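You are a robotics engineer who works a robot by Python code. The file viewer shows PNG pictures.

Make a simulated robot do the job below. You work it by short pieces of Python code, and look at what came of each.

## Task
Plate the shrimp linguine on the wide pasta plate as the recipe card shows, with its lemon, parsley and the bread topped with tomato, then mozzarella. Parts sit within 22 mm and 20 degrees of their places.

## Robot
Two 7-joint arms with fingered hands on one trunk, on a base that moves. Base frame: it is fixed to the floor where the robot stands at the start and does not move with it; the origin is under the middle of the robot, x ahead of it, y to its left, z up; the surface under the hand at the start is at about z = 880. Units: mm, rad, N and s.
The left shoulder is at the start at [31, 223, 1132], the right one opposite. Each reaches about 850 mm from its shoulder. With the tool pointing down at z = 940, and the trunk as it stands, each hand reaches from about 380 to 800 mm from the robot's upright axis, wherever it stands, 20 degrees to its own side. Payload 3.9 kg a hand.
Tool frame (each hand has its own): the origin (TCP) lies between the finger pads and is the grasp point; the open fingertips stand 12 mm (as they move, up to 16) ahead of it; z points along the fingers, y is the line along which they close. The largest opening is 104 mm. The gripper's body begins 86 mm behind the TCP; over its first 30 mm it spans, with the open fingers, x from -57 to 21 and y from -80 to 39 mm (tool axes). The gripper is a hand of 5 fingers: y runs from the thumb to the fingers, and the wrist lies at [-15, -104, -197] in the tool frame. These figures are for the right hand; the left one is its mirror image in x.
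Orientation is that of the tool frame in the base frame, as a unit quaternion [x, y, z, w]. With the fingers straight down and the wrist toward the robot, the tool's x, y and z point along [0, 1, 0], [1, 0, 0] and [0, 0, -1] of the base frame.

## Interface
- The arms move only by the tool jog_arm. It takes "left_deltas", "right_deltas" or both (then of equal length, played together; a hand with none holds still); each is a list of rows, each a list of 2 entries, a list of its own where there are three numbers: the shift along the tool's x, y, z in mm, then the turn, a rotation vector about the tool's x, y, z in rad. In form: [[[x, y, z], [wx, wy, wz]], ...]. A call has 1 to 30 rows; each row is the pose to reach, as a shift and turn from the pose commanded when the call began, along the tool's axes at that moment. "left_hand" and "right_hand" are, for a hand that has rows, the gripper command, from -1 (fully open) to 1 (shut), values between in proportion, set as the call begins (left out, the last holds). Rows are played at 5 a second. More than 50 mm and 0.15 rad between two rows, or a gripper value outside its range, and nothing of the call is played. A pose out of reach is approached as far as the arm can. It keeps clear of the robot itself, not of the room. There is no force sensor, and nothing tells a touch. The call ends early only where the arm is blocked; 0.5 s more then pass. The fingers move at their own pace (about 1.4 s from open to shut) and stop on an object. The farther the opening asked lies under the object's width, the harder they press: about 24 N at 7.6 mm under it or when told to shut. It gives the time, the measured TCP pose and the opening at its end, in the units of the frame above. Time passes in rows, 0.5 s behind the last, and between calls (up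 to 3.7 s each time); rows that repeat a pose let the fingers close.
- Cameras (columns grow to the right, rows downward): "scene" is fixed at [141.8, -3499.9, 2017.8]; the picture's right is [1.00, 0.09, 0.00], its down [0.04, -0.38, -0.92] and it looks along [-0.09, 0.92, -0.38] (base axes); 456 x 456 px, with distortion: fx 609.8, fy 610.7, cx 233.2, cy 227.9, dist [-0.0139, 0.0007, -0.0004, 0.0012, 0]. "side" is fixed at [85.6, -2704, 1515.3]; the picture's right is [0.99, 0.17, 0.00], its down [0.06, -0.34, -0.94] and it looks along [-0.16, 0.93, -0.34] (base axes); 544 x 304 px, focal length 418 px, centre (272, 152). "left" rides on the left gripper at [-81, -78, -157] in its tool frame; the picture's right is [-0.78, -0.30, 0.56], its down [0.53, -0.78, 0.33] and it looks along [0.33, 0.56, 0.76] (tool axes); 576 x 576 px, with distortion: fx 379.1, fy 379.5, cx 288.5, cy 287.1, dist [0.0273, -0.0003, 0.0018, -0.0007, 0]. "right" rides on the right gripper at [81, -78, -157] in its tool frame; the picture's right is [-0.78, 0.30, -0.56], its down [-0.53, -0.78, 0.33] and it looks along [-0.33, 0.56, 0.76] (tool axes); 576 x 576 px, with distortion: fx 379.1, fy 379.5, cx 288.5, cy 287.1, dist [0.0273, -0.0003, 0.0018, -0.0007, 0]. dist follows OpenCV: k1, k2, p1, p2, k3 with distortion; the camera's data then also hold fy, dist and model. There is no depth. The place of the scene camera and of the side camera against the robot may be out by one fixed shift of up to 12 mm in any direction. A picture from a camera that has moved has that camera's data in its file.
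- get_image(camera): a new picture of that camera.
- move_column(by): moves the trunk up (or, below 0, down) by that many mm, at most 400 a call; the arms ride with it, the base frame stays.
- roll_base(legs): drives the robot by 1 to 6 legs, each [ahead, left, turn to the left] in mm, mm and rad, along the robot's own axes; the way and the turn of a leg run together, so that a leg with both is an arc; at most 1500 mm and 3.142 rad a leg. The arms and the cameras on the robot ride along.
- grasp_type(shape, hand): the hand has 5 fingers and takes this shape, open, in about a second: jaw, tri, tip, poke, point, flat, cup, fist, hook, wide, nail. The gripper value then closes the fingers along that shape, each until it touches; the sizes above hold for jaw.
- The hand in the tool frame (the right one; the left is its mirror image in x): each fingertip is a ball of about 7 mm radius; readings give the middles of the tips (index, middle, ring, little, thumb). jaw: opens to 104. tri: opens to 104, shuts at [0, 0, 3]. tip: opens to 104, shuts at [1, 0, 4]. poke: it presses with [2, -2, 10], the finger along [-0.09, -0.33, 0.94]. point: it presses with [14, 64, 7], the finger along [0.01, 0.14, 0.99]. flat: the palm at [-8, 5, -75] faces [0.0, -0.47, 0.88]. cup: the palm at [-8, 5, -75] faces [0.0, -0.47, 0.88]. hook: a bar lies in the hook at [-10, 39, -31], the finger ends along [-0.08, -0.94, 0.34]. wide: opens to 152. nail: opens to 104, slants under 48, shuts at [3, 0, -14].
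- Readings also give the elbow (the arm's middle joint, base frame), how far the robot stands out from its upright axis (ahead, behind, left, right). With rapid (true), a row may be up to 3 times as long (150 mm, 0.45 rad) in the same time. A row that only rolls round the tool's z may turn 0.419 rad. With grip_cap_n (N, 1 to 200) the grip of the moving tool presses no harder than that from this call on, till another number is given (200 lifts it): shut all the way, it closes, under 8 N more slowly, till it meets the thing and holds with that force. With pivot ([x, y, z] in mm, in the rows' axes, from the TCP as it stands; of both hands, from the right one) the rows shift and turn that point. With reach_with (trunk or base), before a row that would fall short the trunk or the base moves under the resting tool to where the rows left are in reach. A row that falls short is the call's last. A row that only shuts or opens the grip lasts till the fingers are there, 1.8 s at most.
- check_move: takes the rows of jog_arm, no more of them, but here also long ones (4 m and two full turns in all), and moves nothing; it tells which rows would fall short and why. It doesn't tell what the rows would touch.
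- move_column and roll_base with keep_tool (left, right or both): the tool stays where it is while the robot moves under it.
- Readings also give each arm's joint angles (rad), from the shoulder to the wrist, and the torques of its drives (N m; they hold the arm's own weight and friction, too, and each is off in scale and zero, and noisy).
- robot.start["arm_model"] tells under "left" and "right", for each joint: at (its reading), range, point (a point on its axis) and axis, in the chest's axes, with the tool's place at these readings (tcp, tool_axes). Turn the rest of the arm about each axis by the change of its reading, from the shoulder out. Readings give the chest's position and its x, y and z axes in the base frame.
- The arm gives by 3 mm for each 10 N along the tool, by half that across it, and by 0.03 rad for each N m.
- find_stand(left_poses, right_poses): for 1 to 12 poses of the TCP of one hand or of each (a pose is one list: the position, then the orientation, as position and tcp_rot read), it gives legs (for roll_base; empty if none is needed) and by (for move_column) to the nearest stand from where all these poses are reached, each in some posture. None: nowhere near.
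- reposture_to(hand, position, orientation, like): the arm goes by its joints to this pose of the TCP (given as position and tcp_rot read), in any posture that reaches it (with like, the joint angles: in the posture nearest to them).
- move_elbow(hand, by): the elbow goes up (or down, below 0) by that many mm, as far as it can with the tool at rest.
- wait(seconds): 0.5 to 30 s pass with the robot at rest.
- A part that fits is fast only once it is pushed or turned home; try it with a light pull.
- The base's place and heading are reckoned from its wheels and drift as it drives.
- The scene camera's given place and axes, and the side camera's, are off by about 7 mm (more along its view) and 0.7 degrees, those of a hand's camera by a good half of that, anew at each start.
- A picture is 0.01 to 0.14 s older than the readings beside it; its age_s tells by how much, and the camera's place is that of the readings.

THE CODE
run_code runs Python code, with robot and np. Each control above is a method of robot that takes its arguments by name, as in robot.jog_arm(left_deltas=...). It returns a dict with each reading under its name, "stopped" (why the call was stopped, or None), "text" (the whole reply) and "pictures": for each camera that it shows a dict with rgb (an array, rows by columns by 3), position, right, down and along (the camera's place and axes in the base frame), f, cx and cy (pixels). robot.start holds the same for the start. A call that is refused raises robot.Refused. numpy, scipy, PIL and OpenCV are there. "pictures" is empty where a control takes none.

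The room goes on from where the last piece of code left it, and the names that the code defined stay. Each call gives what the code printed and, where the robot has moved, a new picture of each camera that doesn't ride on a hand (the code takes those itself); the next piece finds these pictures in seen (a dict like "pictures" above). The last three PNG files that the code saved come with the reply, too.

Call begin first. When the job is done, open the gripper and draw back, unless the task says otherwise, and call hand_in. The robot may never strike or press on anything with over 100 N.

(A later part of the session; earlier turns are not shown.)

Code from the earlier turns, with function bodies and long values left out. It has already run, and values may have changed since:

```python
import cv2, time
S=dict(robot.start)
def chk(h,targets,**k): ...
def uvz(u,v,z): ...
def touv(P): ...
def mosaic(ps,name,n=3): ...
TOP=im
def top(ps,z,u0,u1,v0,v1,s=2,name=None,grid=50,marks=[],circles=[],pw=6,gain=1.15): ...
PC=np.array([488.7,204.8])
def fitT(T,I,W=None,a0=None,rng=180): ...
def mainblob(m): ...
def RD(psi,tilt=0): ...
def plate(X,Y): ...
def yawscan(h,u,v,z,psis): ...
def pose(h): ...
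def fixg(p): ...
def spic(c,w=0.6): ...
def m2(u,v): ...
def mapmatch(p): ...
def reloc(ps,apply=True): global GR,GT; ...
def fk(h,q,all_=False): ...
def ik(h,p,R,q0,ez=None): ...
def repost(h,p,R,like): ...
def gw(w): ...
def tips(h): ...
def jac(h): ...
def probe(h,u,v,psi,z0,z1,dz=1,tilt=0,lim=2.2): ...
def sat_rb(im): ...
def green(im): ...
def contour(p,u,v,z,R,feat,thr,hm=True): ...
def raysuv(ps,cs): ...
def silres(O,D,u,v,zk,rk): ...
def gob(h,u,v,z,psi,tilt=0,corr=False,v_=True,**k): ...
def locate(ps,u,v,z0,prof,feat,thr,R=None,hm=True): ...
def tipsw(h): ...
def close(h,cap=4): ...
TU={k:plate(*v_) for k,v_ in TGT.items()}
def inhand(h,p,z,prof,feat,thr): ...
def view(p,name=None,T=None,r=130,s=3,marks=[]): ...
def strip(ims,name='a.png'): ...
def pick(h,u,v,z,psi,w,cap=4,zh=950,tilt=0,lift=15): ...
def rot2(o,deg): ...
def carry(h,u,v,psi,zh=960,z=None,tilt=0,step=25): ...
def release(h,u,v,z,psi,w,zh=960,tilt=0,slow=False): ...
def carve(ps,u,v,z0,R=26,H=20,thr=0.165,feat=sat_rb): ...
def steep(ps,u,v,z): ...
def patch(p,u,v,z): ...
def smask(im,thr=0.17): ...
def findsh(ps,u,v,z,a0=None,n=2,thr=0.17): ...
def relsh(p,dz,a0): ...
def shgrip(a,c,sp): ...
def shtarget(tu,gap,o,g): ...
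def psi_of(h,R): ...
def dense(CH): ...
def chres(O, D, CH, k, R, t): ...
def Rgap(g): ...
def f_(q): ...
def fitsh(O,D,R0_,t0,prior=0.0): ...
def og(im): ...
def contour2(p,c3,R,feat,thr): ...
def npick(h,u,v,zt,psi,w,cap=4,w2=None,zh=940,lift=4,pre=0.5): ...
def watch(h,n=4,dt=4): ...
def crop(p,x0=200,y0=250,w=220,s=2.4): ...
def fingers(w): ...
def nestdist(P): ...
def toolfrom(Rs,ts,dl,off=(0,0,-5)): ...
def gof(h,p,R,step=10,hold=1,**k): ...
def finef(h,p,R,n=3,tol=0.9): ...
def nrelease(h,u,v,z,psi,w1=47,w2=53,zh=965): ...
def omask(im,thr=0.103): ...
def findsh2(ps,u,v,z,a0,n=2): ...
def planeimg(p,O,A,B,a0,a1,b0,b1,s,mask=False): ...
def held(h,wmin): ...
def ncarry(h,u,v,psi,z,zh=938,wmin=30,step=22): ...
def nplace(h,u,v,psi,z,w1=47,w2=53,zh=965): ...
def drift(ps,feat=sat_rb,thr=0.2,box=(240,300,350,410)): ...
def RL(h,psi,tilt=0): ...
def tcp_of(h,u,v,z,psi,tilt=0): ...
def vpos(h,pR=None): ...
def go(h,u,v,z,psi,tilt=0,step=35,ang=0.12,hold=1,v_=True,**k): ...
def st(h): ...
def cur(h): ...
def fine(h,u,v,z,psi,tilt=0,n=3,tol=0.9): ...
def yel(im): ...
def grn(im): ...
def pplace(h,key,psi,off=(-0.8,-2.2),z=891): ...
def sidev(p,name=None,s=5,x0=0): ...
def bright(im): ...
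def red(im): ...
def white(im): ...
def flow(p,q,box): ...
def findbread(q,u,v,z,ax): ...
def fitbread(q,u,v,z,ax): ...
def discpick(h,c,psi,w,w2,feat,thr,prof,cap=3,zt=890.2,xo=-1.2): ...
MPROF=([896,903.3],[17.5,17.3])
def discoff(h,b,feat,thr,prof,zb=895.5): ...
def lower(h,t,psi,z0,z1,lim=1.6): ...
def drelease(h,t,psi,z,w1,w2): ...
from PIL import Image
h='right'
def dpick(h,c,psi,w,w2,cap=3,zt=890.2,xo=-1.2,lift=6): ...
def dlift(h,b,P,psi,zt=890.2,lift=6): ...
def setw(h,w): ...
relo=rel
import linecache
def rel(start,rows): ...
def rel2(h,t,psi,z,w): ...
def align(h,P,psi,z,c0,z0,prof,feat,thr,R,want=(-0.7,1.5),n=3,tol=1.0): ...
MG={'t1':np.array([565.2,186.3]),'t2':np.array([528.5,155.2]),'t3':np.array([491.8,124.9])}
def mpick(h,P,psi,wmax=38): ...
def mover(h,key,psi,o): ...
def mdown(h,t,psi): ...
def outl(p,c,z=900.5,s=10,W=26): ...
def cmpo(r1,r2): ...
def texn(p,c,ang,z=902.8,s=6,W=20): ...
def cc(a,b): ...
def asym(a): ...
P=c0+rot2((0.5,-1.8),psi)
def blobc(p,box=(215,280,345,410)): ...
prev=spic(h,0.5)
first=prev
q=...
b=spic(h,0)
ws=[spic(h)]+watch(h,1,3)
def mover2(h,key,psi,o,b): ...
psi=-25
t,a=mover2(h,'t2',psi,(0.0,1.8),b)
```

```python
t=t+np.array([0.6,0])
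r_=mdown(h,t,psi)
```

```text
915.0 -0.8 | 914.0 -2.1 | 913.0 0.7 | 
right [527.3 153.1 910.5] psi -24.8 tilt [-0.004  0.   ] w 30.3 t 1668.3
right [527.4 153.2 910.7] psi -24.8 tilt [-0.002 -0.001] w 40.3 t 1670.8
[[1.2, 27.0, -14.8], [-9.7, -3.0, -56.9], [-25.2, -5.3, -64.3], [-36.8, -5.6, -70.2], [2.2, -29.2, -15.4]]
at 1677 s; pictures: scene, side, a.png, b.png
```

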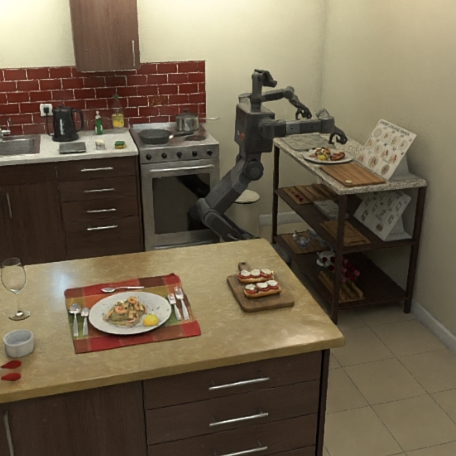

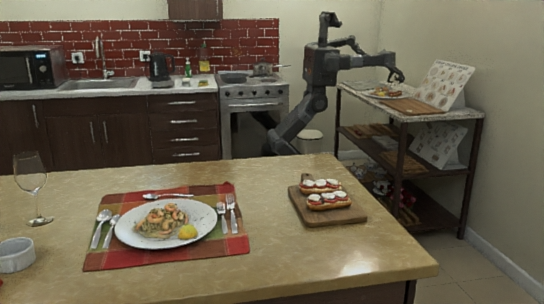

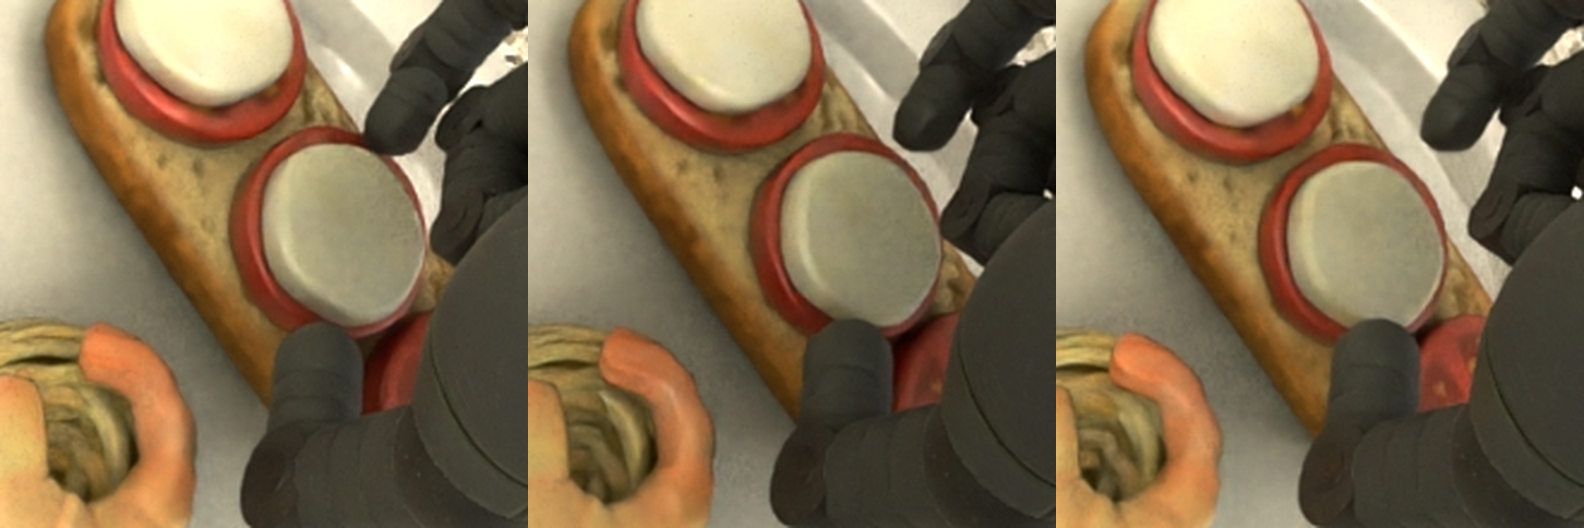

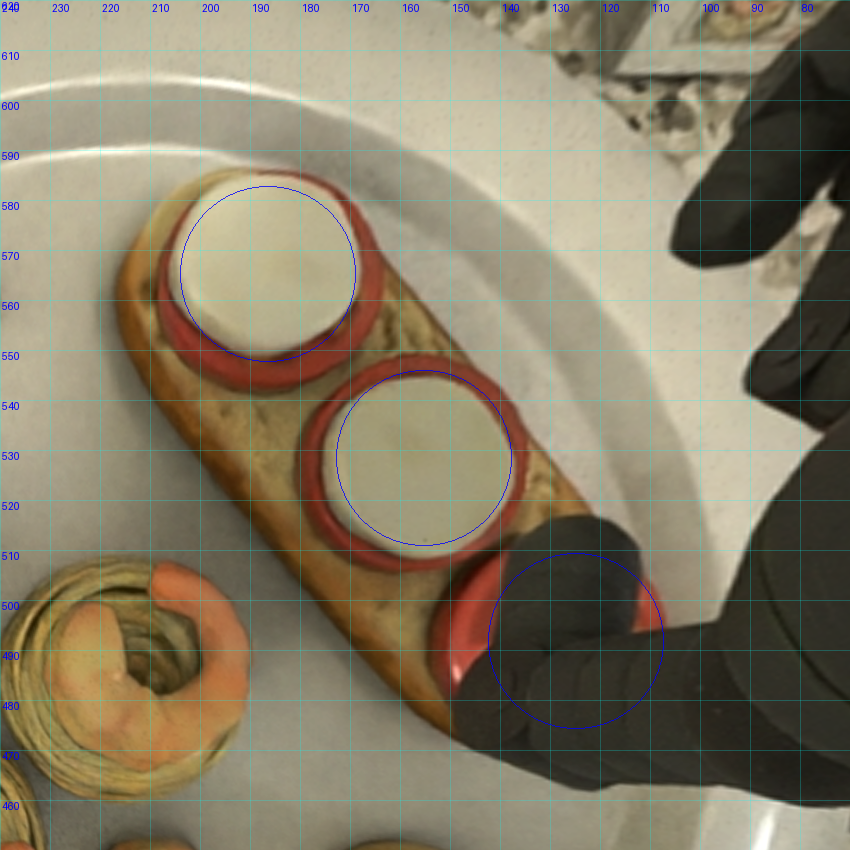

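```python
psi=-33
c0=np.array([378.4,-331.3]); P=c0+rot2((0.3,-1.8),psi)
print(chk(h,[(uvz(*P,950),RD(psi)),(uvz(*P,888),RD(psi))]).split('\n')[0])
gob(h,490,20,985,-30,v_=False,hold=0)
gob(h,*P,955,psi,hold=2,grip=gw(48)); setw(h,44)
gob(h,*P,915,psi,step=8,hold=2); fine(h,*P,915,psi); q0=spic(h)
gob(h,*P,901,psi,step=4,hold=2); q=spic(h)
relo(h,q0,c0,895.5,MPROF,white,0.55,R=24); relo(h,q,c0,895.5,MPROF,white,0.55,R=24)
mosaic([crop(q0),crop(q)],'a.png')
```

```text
every row is in reach
right [ 376.3 -334.6  956. ] psi -33.1 tilt [-0.002 -0.001] w 47.9 t 1681.6
setw 43.6 [0.7, 28.9, -14.3] [0.3, -30.3, -14.4]
right [ 376.2 -332.7  915.8] psi -33.1 tilt [-0.002 -0.001] w 43.6 t 1684.2
right [ 378.5 -333.1  900.8] psi -33.1 tilt [-0.002 -0.001] w 43.6 t 1689.2
located [ 379.6 -332.4] n 61 med 0.27
rel [1.3 1.8] z 915.3
located [ 379.5 -332.4] n 64 med 0.33
rel [0.6 1.1] z 900.8
at 1690 s; pictures: scene, side, a.png
```

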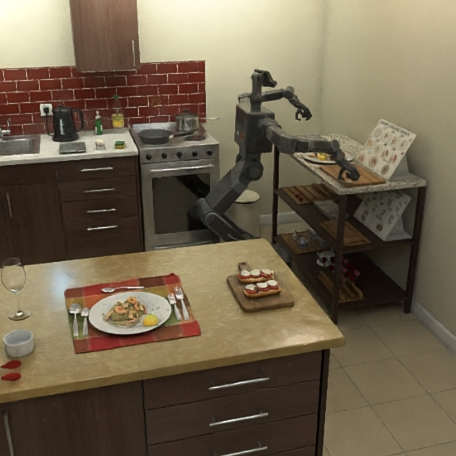

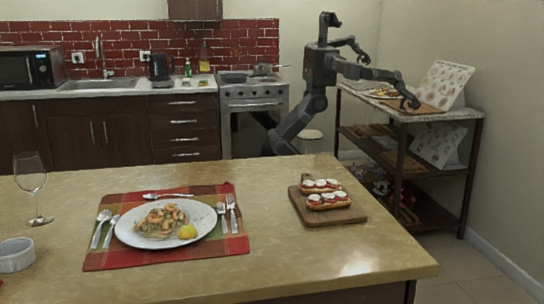

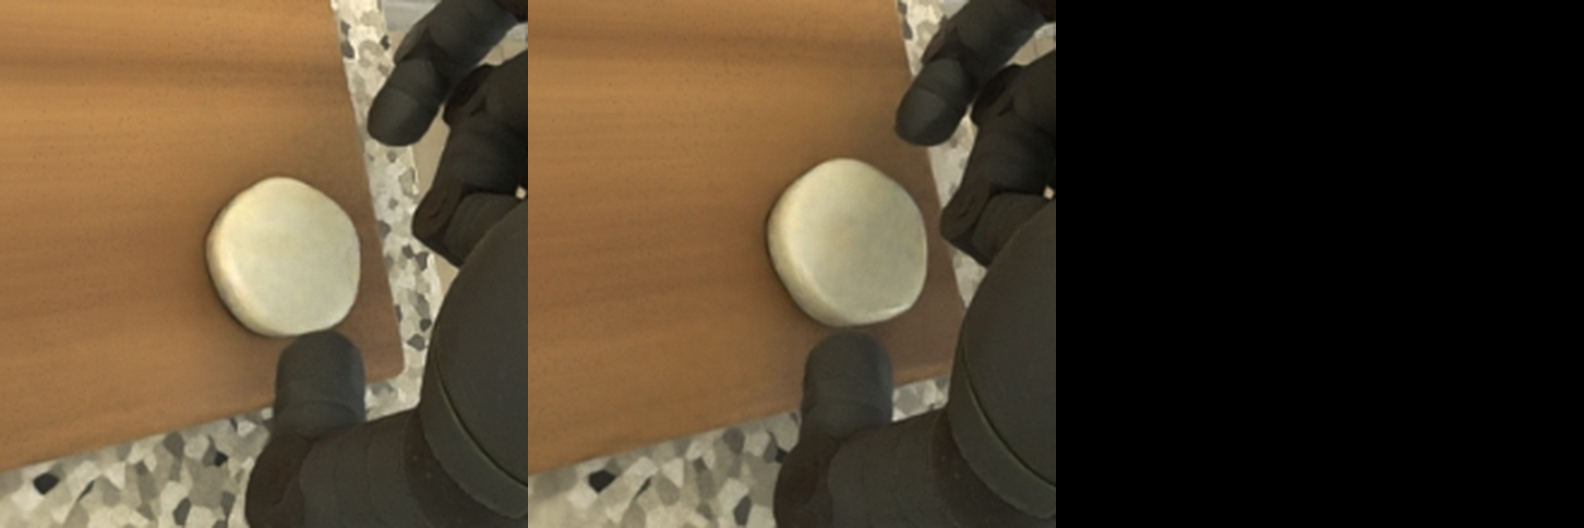

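```python
P=P+rot2((0.7,-0.5),psi)
gob(h,*P,893,psi,step=1.5,hold=2)
gob(h,*P,889.3,psi,step=1.2,hold=2); a=spic(h,0.3)
close(h,5); st(h); b=spic(h,0)
assert S[h+'_grip_width']<38
gob(h,*P,896.5,psi,step=2); ws=[spic(h)]; held(h,27)
gob(h,*(P+[30,30]),896.5,psi,step=10); ws+=watch(h,1,2); held(h,27)
for i in range(2):
    gob(h,*(P+[30,30]),902,psi,step=8,hold=0,v_=False); gob(h,*(P+[30,30]),896,psi,step=8,hold=0,v_=False)
    gob(h,*(P+[30,52]),900,psi,step=22,hold=0,v_=False); gob(h,*(P+[30,30]),897,psi,step=22,hold=0); ws.append(spic(h,0.5))
    held(h,27)
print([flow(b,x_,(250,305,330,385)) for x_ in ws]); print(S[h+'_fingertips'])
mosaic([crop(x_) for x_ in [a,b]+ws],'a.png')
```

```text
right [ 378.9 -332.3  892.3] psi -33.1 tilt [-0.002 -0.001] w 43.6 t 1691.5
right [ 378.5 -333.   890.4] psi -33.1 tilt [-0.002 -0.001] w 43.6 t 1692.8
Traceback (most recent call last):
  File "code146", line 3, in <module>
    gob(h,*P,889.3,psi,step=1.2,hold=2); a=spic(h,0.3)
                                           ~~~~^^^^^^^
  File "code22", line 11, in spic
    if w: upd(robot.wait(seconds=w))
              ~~~~~~~~~~^^^^^^^^^^^
Refused: 0.3 is not a number from 0.5 to 30
at 1693 s; pictures: scene, side
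```

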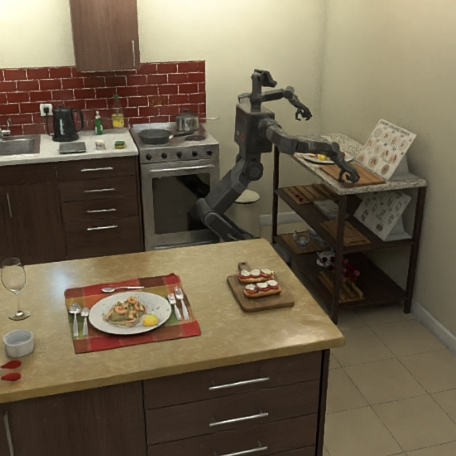

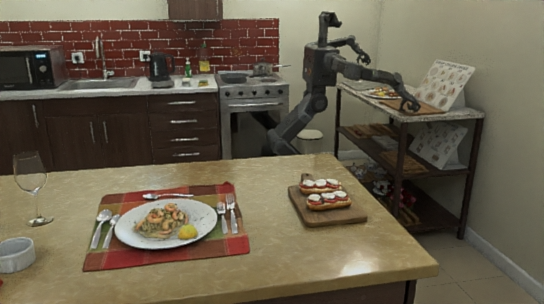

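```python
a=spic(h,0)
close(h,5); st(h); b=spic(h,0)
assert S[h+'_grip_width']<38
gob(h,*P,896.5,psi,step=2); ws=[spic(h)]; held(h,27)
gob(h,*(P+[30,30]),896.5,psi,step=10); ws+=watch(h,1,2); held(h,27)
for i in range(2):
    gob(h,*(P+[30,30]),902,psi,step=8,hold=0,v_=False); gob(h,*(P+[30,30]),896,psi,step=8,hold=0,v_=False)
    gob(h,*(P+[30,52]),900,psi,step=22,hold=0,v_=False); gob(h,*(P+[30,30]),897,psi,step=22,hold=0); ws.append(spic(h,0.5))
    held(h,27)
print([flow(b,x_,(250,305,330,385)) for x_ in ws]); print(S[h+'_fingertips'])
mosaic([crop(x_) for x_ in [a,b]+ws],'a.png')
```

```text
w 33.9 1693.6
w 31.8 1694.3
[[1.9, 22.3, -14.3], [-8.6, -4.7, -54.2], [-24.2, -6.6, -61.6], [-35.8, -7.7, -67.1], [2.4, -23.8, -15.7]]
right [ 378.3 -333.1  889.9] psi -33.1 tilt [-0.002 -0.001] w 31.8 t 1694.3
right [ 378.7 -333.   896.2] psi -33.1 tilt [-0.002 -0.001] w 31.7 t 1695.8
right [ 408.5 -303.8  896. ] psi -33.2 tilt [-0.004 -0.001] w 31.7 t 1697.7
1699.7 31.7 [2.5, 23.1, -14.1] [2.4, -23.8, -15.7]
right [ 409.  -304.7  896.8] psi -33.1 tilt [-0.002 -0.001] w 30.2 t 1702.5
right [ 408.3 -303.9  896.4] psi -33.1 tilt [-0.003  0.001] w 30.5 t 1705.7
[array([-0.7, -0.5]), array([-0.6, -0.6]), array([-2.2,  0.2]), array([-1.5,  0.8])]
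[[1.5, 22.5, -14.3], [-8.9, -2.9, -56.6], [-24.8, -5.9, -64.1], [-36.5, -6.0, -69.1], [2.0, -23.8, -14.0]]
at 1706 s; pictures: scene, side, a.png
```

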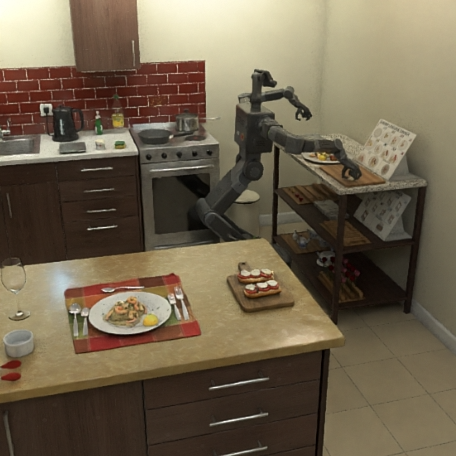

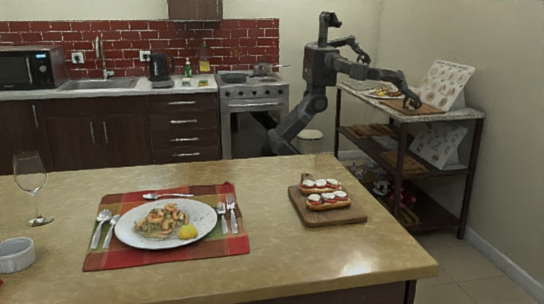

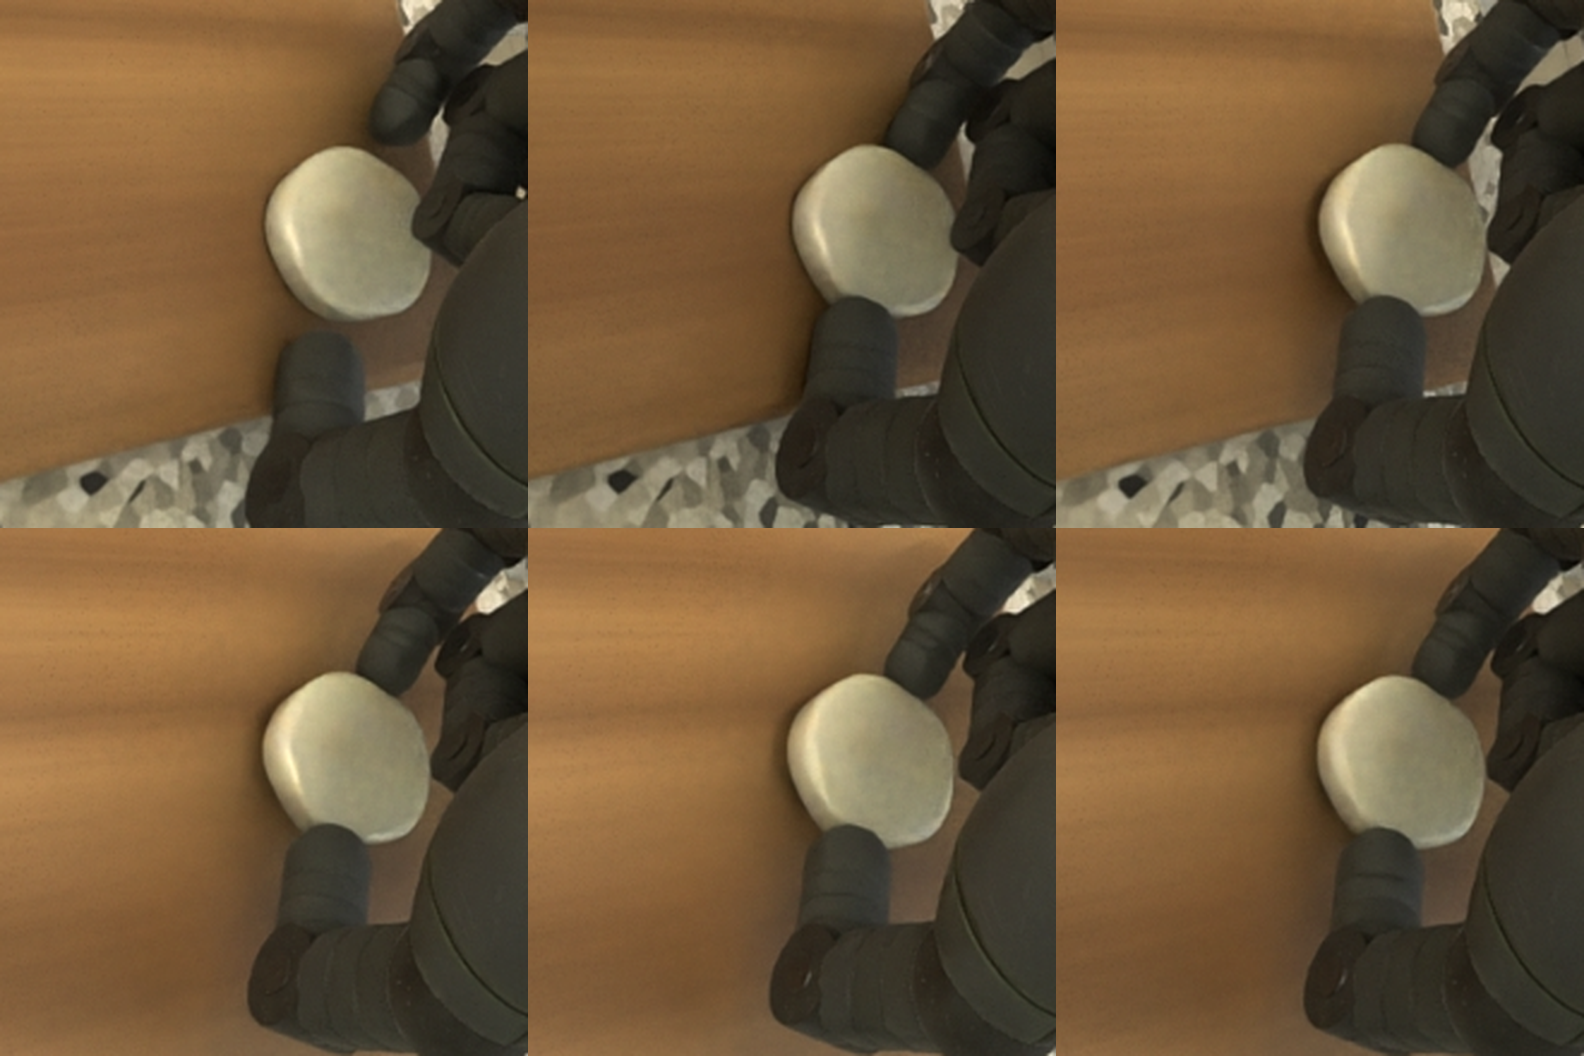

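```python
psi=-50
t,a=mover2(h,'t3',psi,(-0.2,1.8),b)
```

```text
[-2.2  0.8] 30.5
right [489.7 124.  915. ] psi -49.7 tilt [-0.002 -0.002] w 30.6 t 1714.5
right [489.6 124.2 915.1] psi -49.7 tilt [-0.002 -0.002] w 30.6 t 1715.1
at 1715 s; pictures: scene, side, a.png, b.png
```

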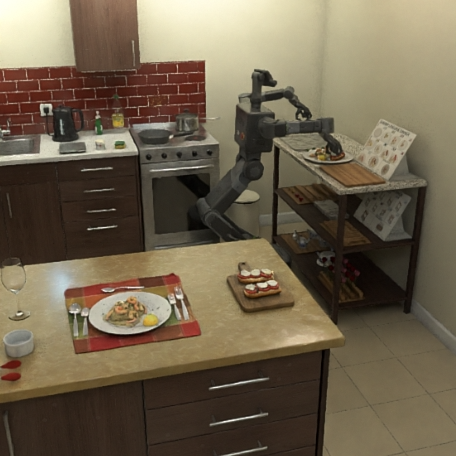

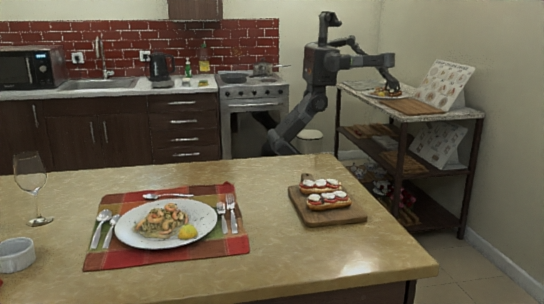

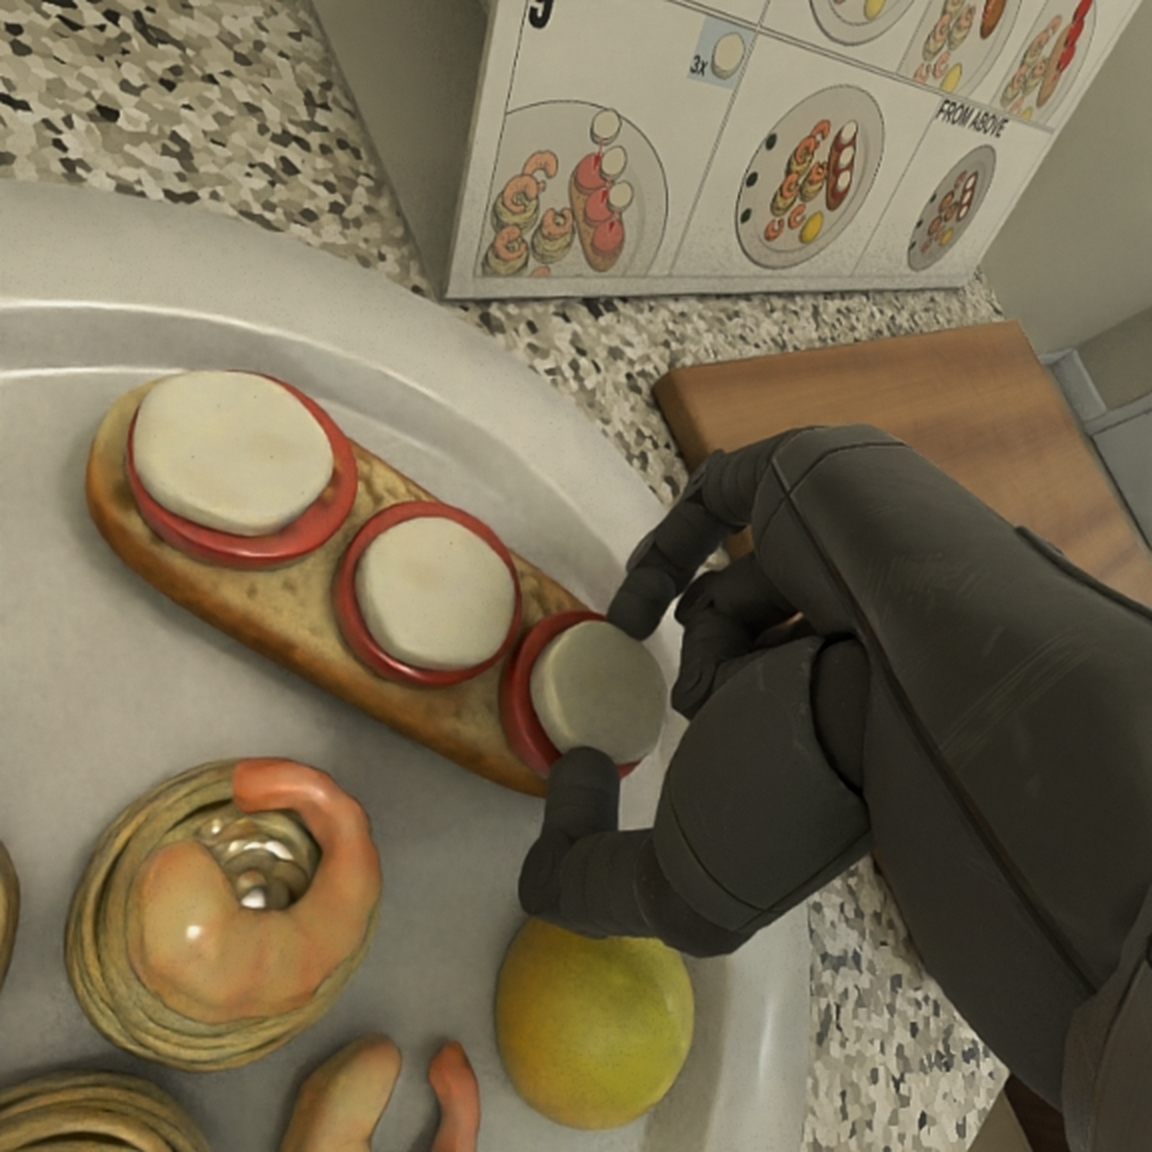

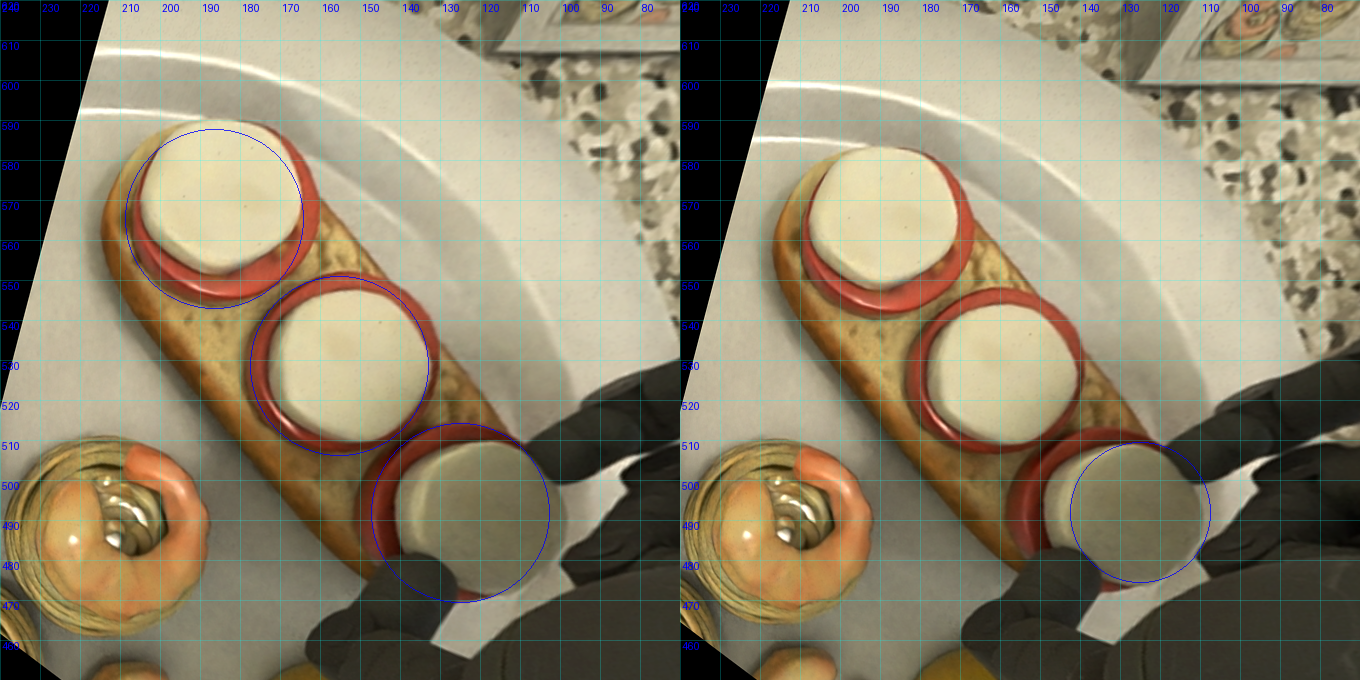

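```python
t=t+np.array([0.6,-0.3])
r_=mdown(h,t,psi)
```

```text
915.0 -0.8 | 914.0 0.2 | 913.0 -0.1 | 912.0 -1.0 | 
right [491.1 125.3 911. ] psi -49.7 tilt [-0.002 -0.002] w 30.5 t 1718.6
right [490.6 122.1 911.1] psi -49.7 tilt [ 0.    -0.002] w 41.8 t 1721.1
[[1.1, 28.9, -13.5], [-8.9, -2.9, -56.6], [-24.8, -5.9, -64.1], [-36.5, -6.0, -69.1], [1.9, -29.6, -14.3]]
at 1728 s; pictures: scene, side, a.png, b.png
```

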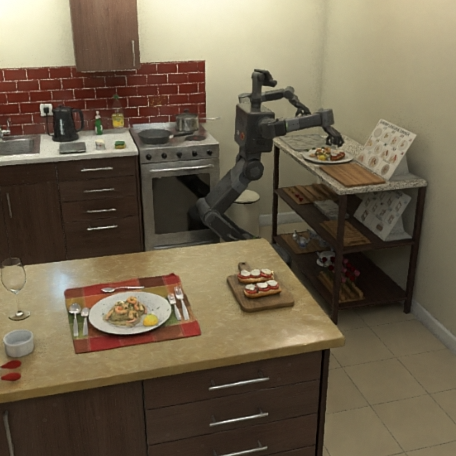

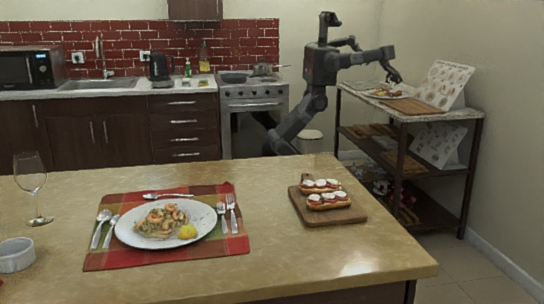

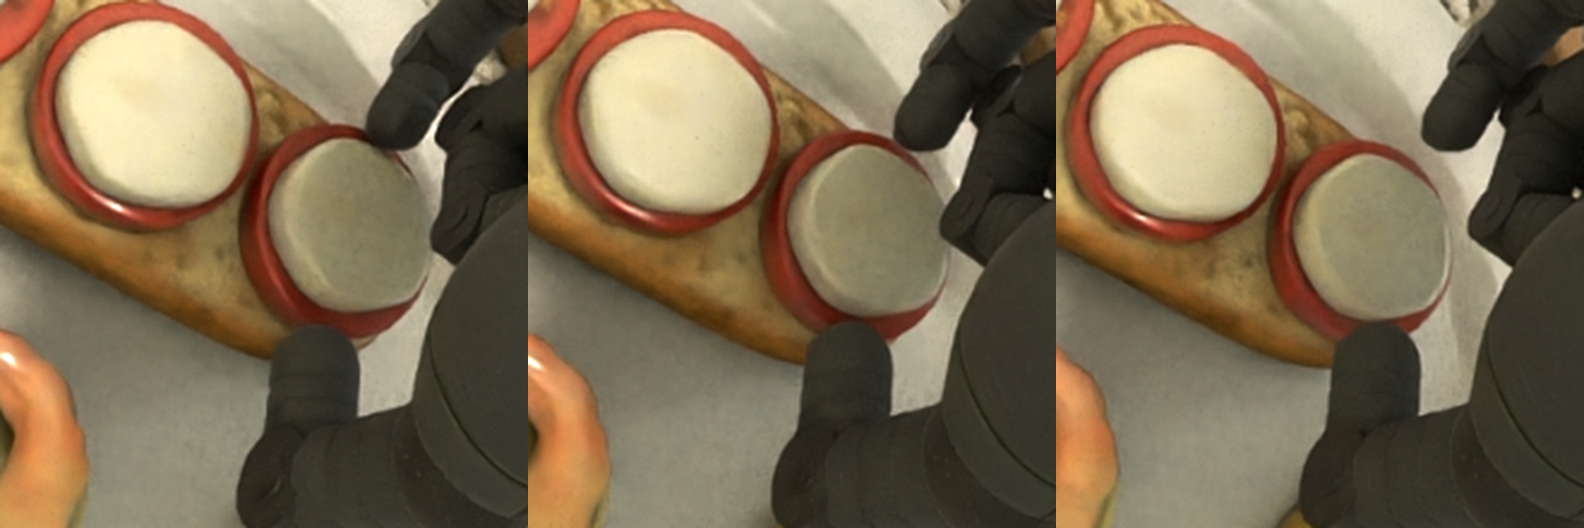

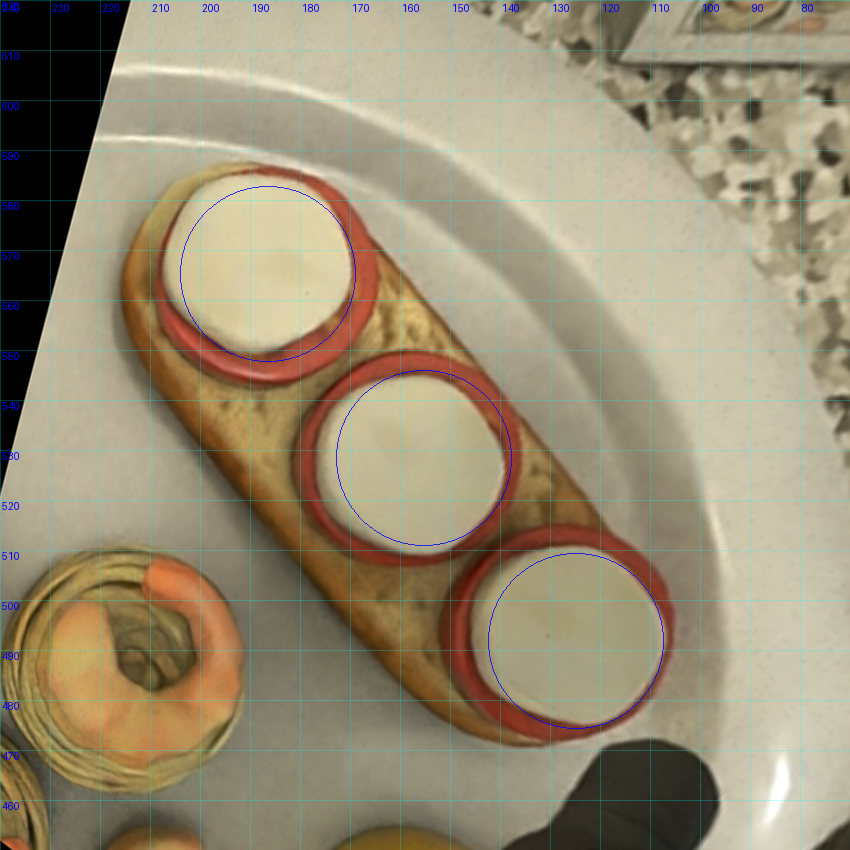

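```python
print(TU)
gob(h,480,110,1040,-20,tilt=15,v_=False,hold=0)
gob(h,470,120,1060,-15,tilt=28,hold=2); f1=spic(h); print(touv(f1['position']))
top(f1,905,310,670,25,385,s=3,name='b.png',grid=50,circles=[(*PC[:2],165)])
Image.fromarray(f1['rgb']).resize((1152,1152),Image.LANCZOS).save('c.png')
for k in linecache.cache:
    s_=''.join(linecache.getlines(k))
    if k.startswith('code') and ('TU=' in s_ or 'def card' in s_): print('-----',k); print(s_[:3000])
```

```text
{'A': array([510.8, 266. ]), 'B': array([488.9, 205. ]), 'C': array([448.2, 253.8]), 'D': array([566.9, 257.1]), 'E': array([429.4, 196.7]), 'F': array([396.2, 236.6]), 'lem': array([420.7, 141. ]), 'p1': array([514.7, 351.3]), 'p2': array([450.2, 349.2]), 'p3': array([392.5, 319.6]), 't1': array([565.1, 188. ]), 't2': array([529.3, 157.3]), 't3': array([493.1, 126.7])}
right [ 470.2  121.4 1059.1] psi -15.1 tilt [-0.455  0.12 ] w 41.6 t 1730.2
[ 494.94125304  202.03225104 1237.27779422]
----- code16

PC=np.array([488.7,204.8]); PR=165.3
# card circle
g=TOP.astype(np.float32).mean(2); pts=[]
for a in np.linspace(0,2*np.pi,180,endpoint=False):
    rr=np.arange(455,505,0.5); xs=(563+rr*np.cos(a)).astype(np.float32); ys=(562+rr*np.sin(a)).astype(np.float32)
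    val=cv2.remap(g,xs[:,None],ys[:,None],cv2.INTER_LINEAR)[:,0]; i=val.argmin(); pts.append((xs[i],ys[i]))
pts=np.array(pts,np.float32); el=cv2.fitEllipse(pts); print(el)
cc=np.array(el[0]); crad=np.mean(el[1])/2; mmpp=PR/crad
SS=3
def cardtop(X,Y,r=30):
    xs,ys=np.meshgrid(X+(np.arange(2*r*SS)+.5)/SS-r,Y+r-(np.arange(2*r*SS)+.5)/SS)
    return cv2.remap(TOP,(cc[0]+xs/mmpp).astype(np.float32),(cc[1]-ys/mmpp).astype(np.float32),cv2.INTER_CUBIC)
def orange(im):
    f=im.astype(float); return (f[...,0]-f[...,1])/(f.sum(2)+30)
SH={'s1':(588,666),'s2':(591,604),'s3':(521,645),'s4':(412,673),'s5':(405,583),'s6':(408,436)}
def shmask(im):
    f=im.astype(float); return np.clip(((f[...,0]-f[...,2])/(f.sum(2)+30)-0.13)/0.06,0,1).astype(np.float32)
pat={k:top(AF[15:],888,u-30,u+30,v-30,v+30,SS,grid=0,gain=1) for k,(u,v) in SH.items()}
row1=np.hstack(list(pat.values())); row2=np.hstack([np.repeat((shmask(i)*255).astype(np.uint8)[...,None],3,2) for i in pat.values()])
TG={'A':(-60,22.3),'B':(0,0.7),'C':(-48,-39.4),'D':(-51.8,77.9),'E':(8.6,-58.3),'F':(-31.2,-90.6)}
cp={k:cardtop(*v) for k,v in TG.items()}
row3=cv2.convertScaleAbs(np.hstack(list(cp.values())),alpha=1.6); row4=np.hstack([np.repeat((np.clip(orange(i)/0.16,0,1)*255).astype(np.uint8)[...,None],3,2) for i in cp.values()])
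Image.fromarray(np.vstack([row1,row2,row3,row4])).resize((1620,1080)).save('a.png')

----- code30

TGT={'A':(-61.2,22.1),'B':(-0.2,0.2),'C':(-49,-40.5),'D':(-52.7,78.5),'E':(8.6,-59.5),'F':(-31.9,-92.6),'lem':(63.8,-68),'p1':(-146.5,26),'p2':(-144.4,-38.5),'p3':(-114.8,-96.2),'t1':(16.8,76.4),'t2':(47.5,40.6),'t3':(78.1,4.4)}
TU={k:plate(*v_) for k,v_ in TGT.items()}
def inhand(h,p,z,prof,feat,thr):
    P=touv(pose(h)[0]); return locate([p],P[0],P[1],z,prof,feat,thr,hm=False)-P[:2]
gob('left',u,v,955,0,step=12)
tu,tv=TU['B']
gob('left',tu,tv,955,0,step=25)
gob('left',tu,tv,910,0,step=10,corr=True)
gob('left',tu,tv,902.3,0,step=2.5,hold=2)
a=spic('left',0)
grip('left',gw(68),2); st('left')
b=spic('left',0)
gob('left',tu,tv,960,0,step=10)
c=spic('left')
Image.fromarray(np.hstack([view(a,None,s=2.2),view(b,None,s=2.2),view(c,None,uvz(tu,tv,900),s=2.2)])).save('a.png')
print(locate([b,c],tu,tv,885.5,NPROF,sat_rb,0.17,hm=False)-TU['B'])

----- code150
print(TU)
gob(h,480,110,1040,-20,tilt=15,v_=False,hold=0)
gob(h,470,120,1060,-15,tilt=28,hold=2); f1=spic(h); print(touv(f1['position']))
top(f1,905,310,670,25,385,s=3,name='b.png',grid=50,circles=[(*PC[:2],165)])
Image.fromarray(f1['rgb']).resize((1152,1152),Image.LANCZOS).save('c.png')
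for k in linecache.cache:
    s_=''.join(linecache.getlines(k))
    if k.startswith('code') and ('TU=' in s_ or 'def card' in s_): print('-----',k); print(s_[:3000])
at 1731 s; pictures: scene, side, b.png, c.png
```

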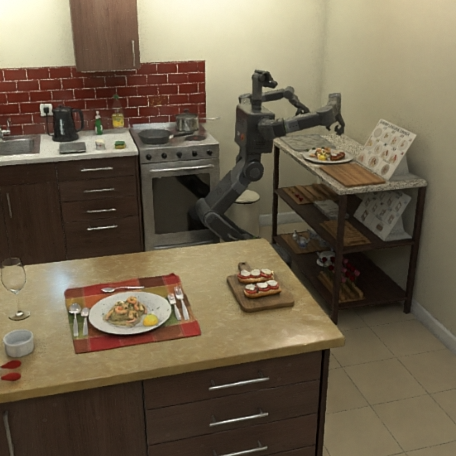

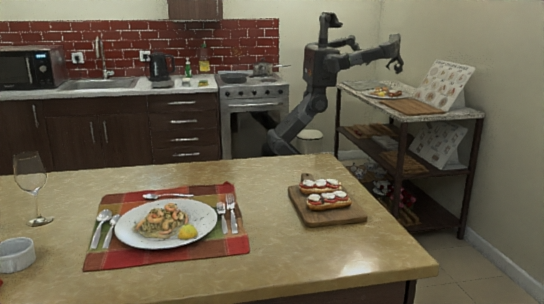

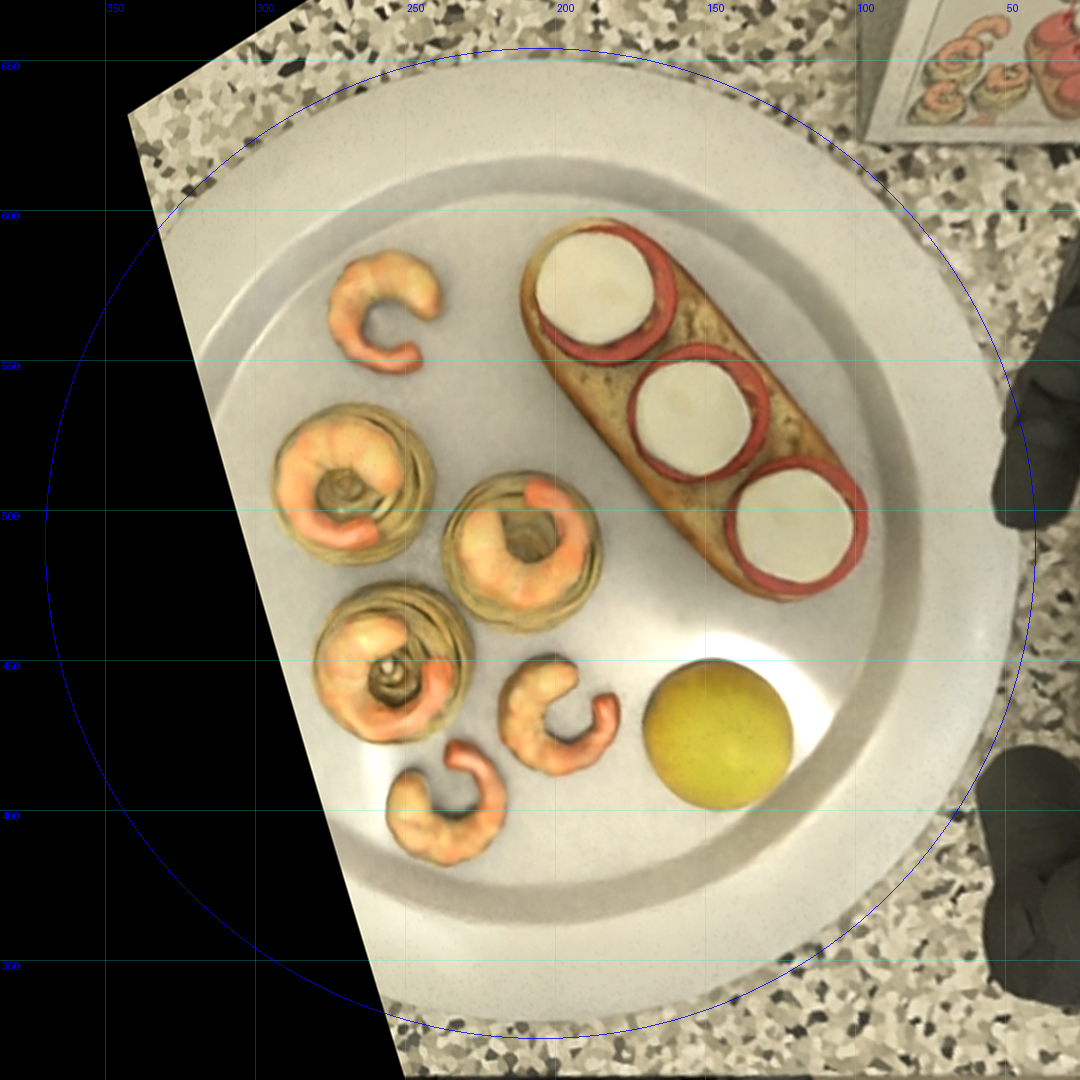

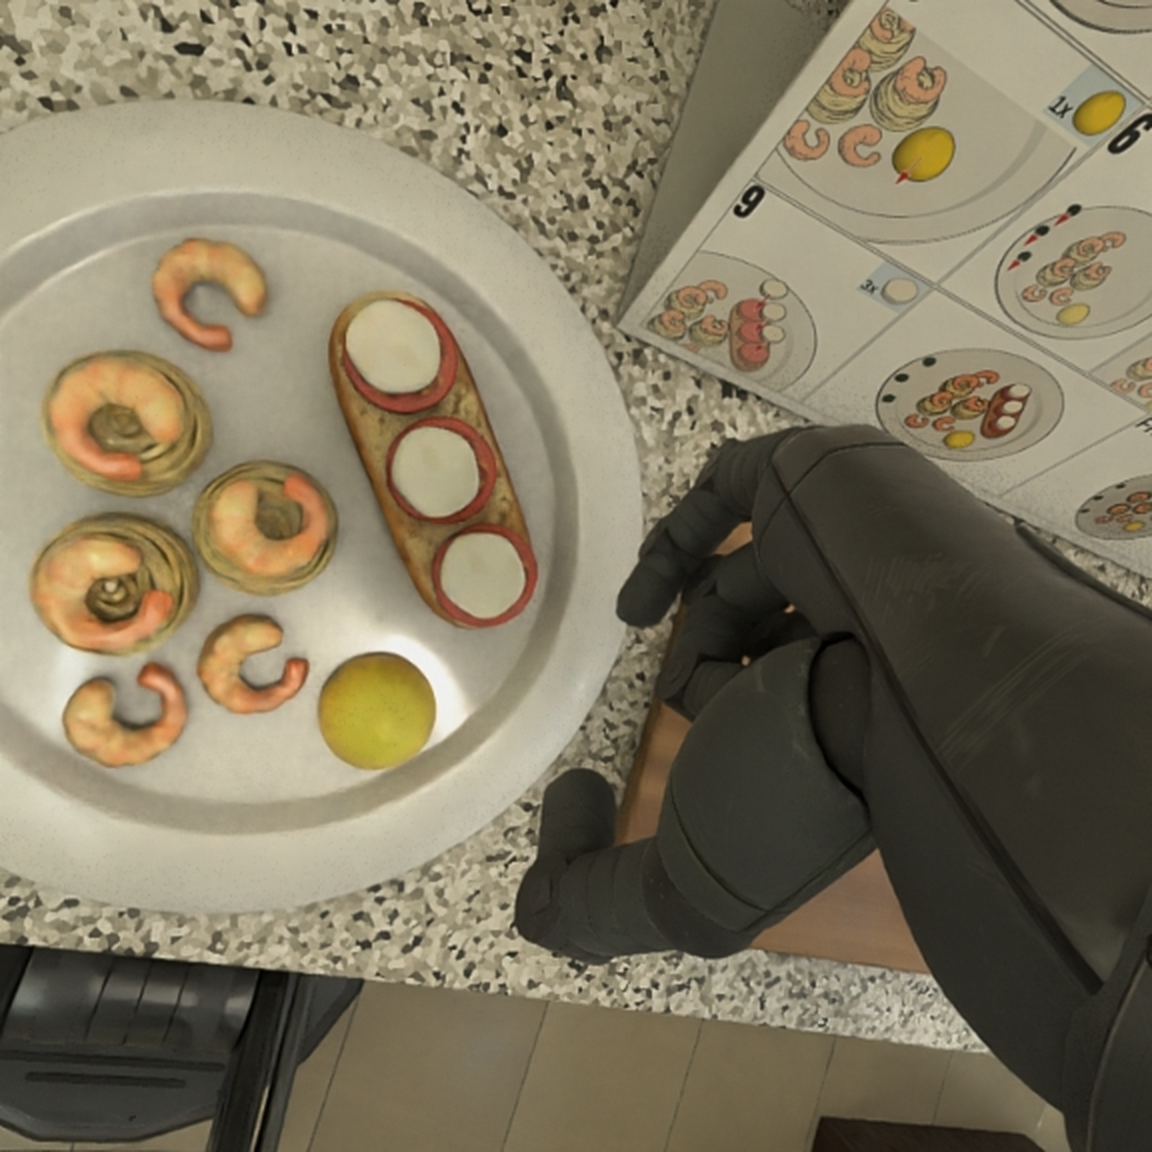

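```python
gob(h,470,200,1070,-15,tilt=28,hold=2); f2=spic(h)
def cardimg(r=180,s=2.2):
    n=int(2*r*s); xs,ys=np.meshgrid((np.arange(n)+.5)/s-r,r-(np.arange(n)+.5)/s)
    g=TOP.astype(np.float32).mean(2); pts=[]
    for a_ in np.linspace(0,2*np.pi,180,endpoint=False):
        rr=np.arange(455,505,0.5); x_=(563+rr*np.cos(a_)).astype(np.float32); y_=(562+rr*np.sin(a_)).astype(np.float32)
        i=cv2.remap(g,x_[:,None],y_[:,None],cv2.INTER_LINEAR)[:,0].argmin(); pts.append((x_[i],y_[i]))
    el=cv2.fitEllipse(np.array(pts,np.float32)); c_=np.array(el[0]); mm=165.3/(np.mean(el[1])/2)
    return cv2.remap(TOP,(c_[0]+xs/mm).astype(np.float32),(c_[1]-ys/mm).astype(np.float32),cv2.INTER_CUBIC)
ci=cv2.convertScaleAbs(cardimg(),alpha=1.5)
pi_=top(f2,900,PC[0]-180,PC[0]+180,PC[1]-180,PC[1]+180,s=2.2,grid=0)
n=min(ci.shape[0],pi_.shape[0]); ci=ci[:n,:n]; pi_=pi_[:n,:n]
Image.fromarray(np.hstack([ci,pi_])).save('a.png')
Image.fromarray((0.5*ci+0.5*pi_).astype(np.uint8)).resize((1100,1100),Image.LANCZOS).save('b.png')
Image.fromarray(f2['rgb']).resize((1152,1152),Image.LANCZOS).save('c.png')
```

```text
right [ 470.   200.9 1069.6] psi -15.0 tilt [-0.453  0.12 ] w 41.6 t 1732.1
at 1733 s; pictures: scene, side, a.png, b.png, c.png
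```

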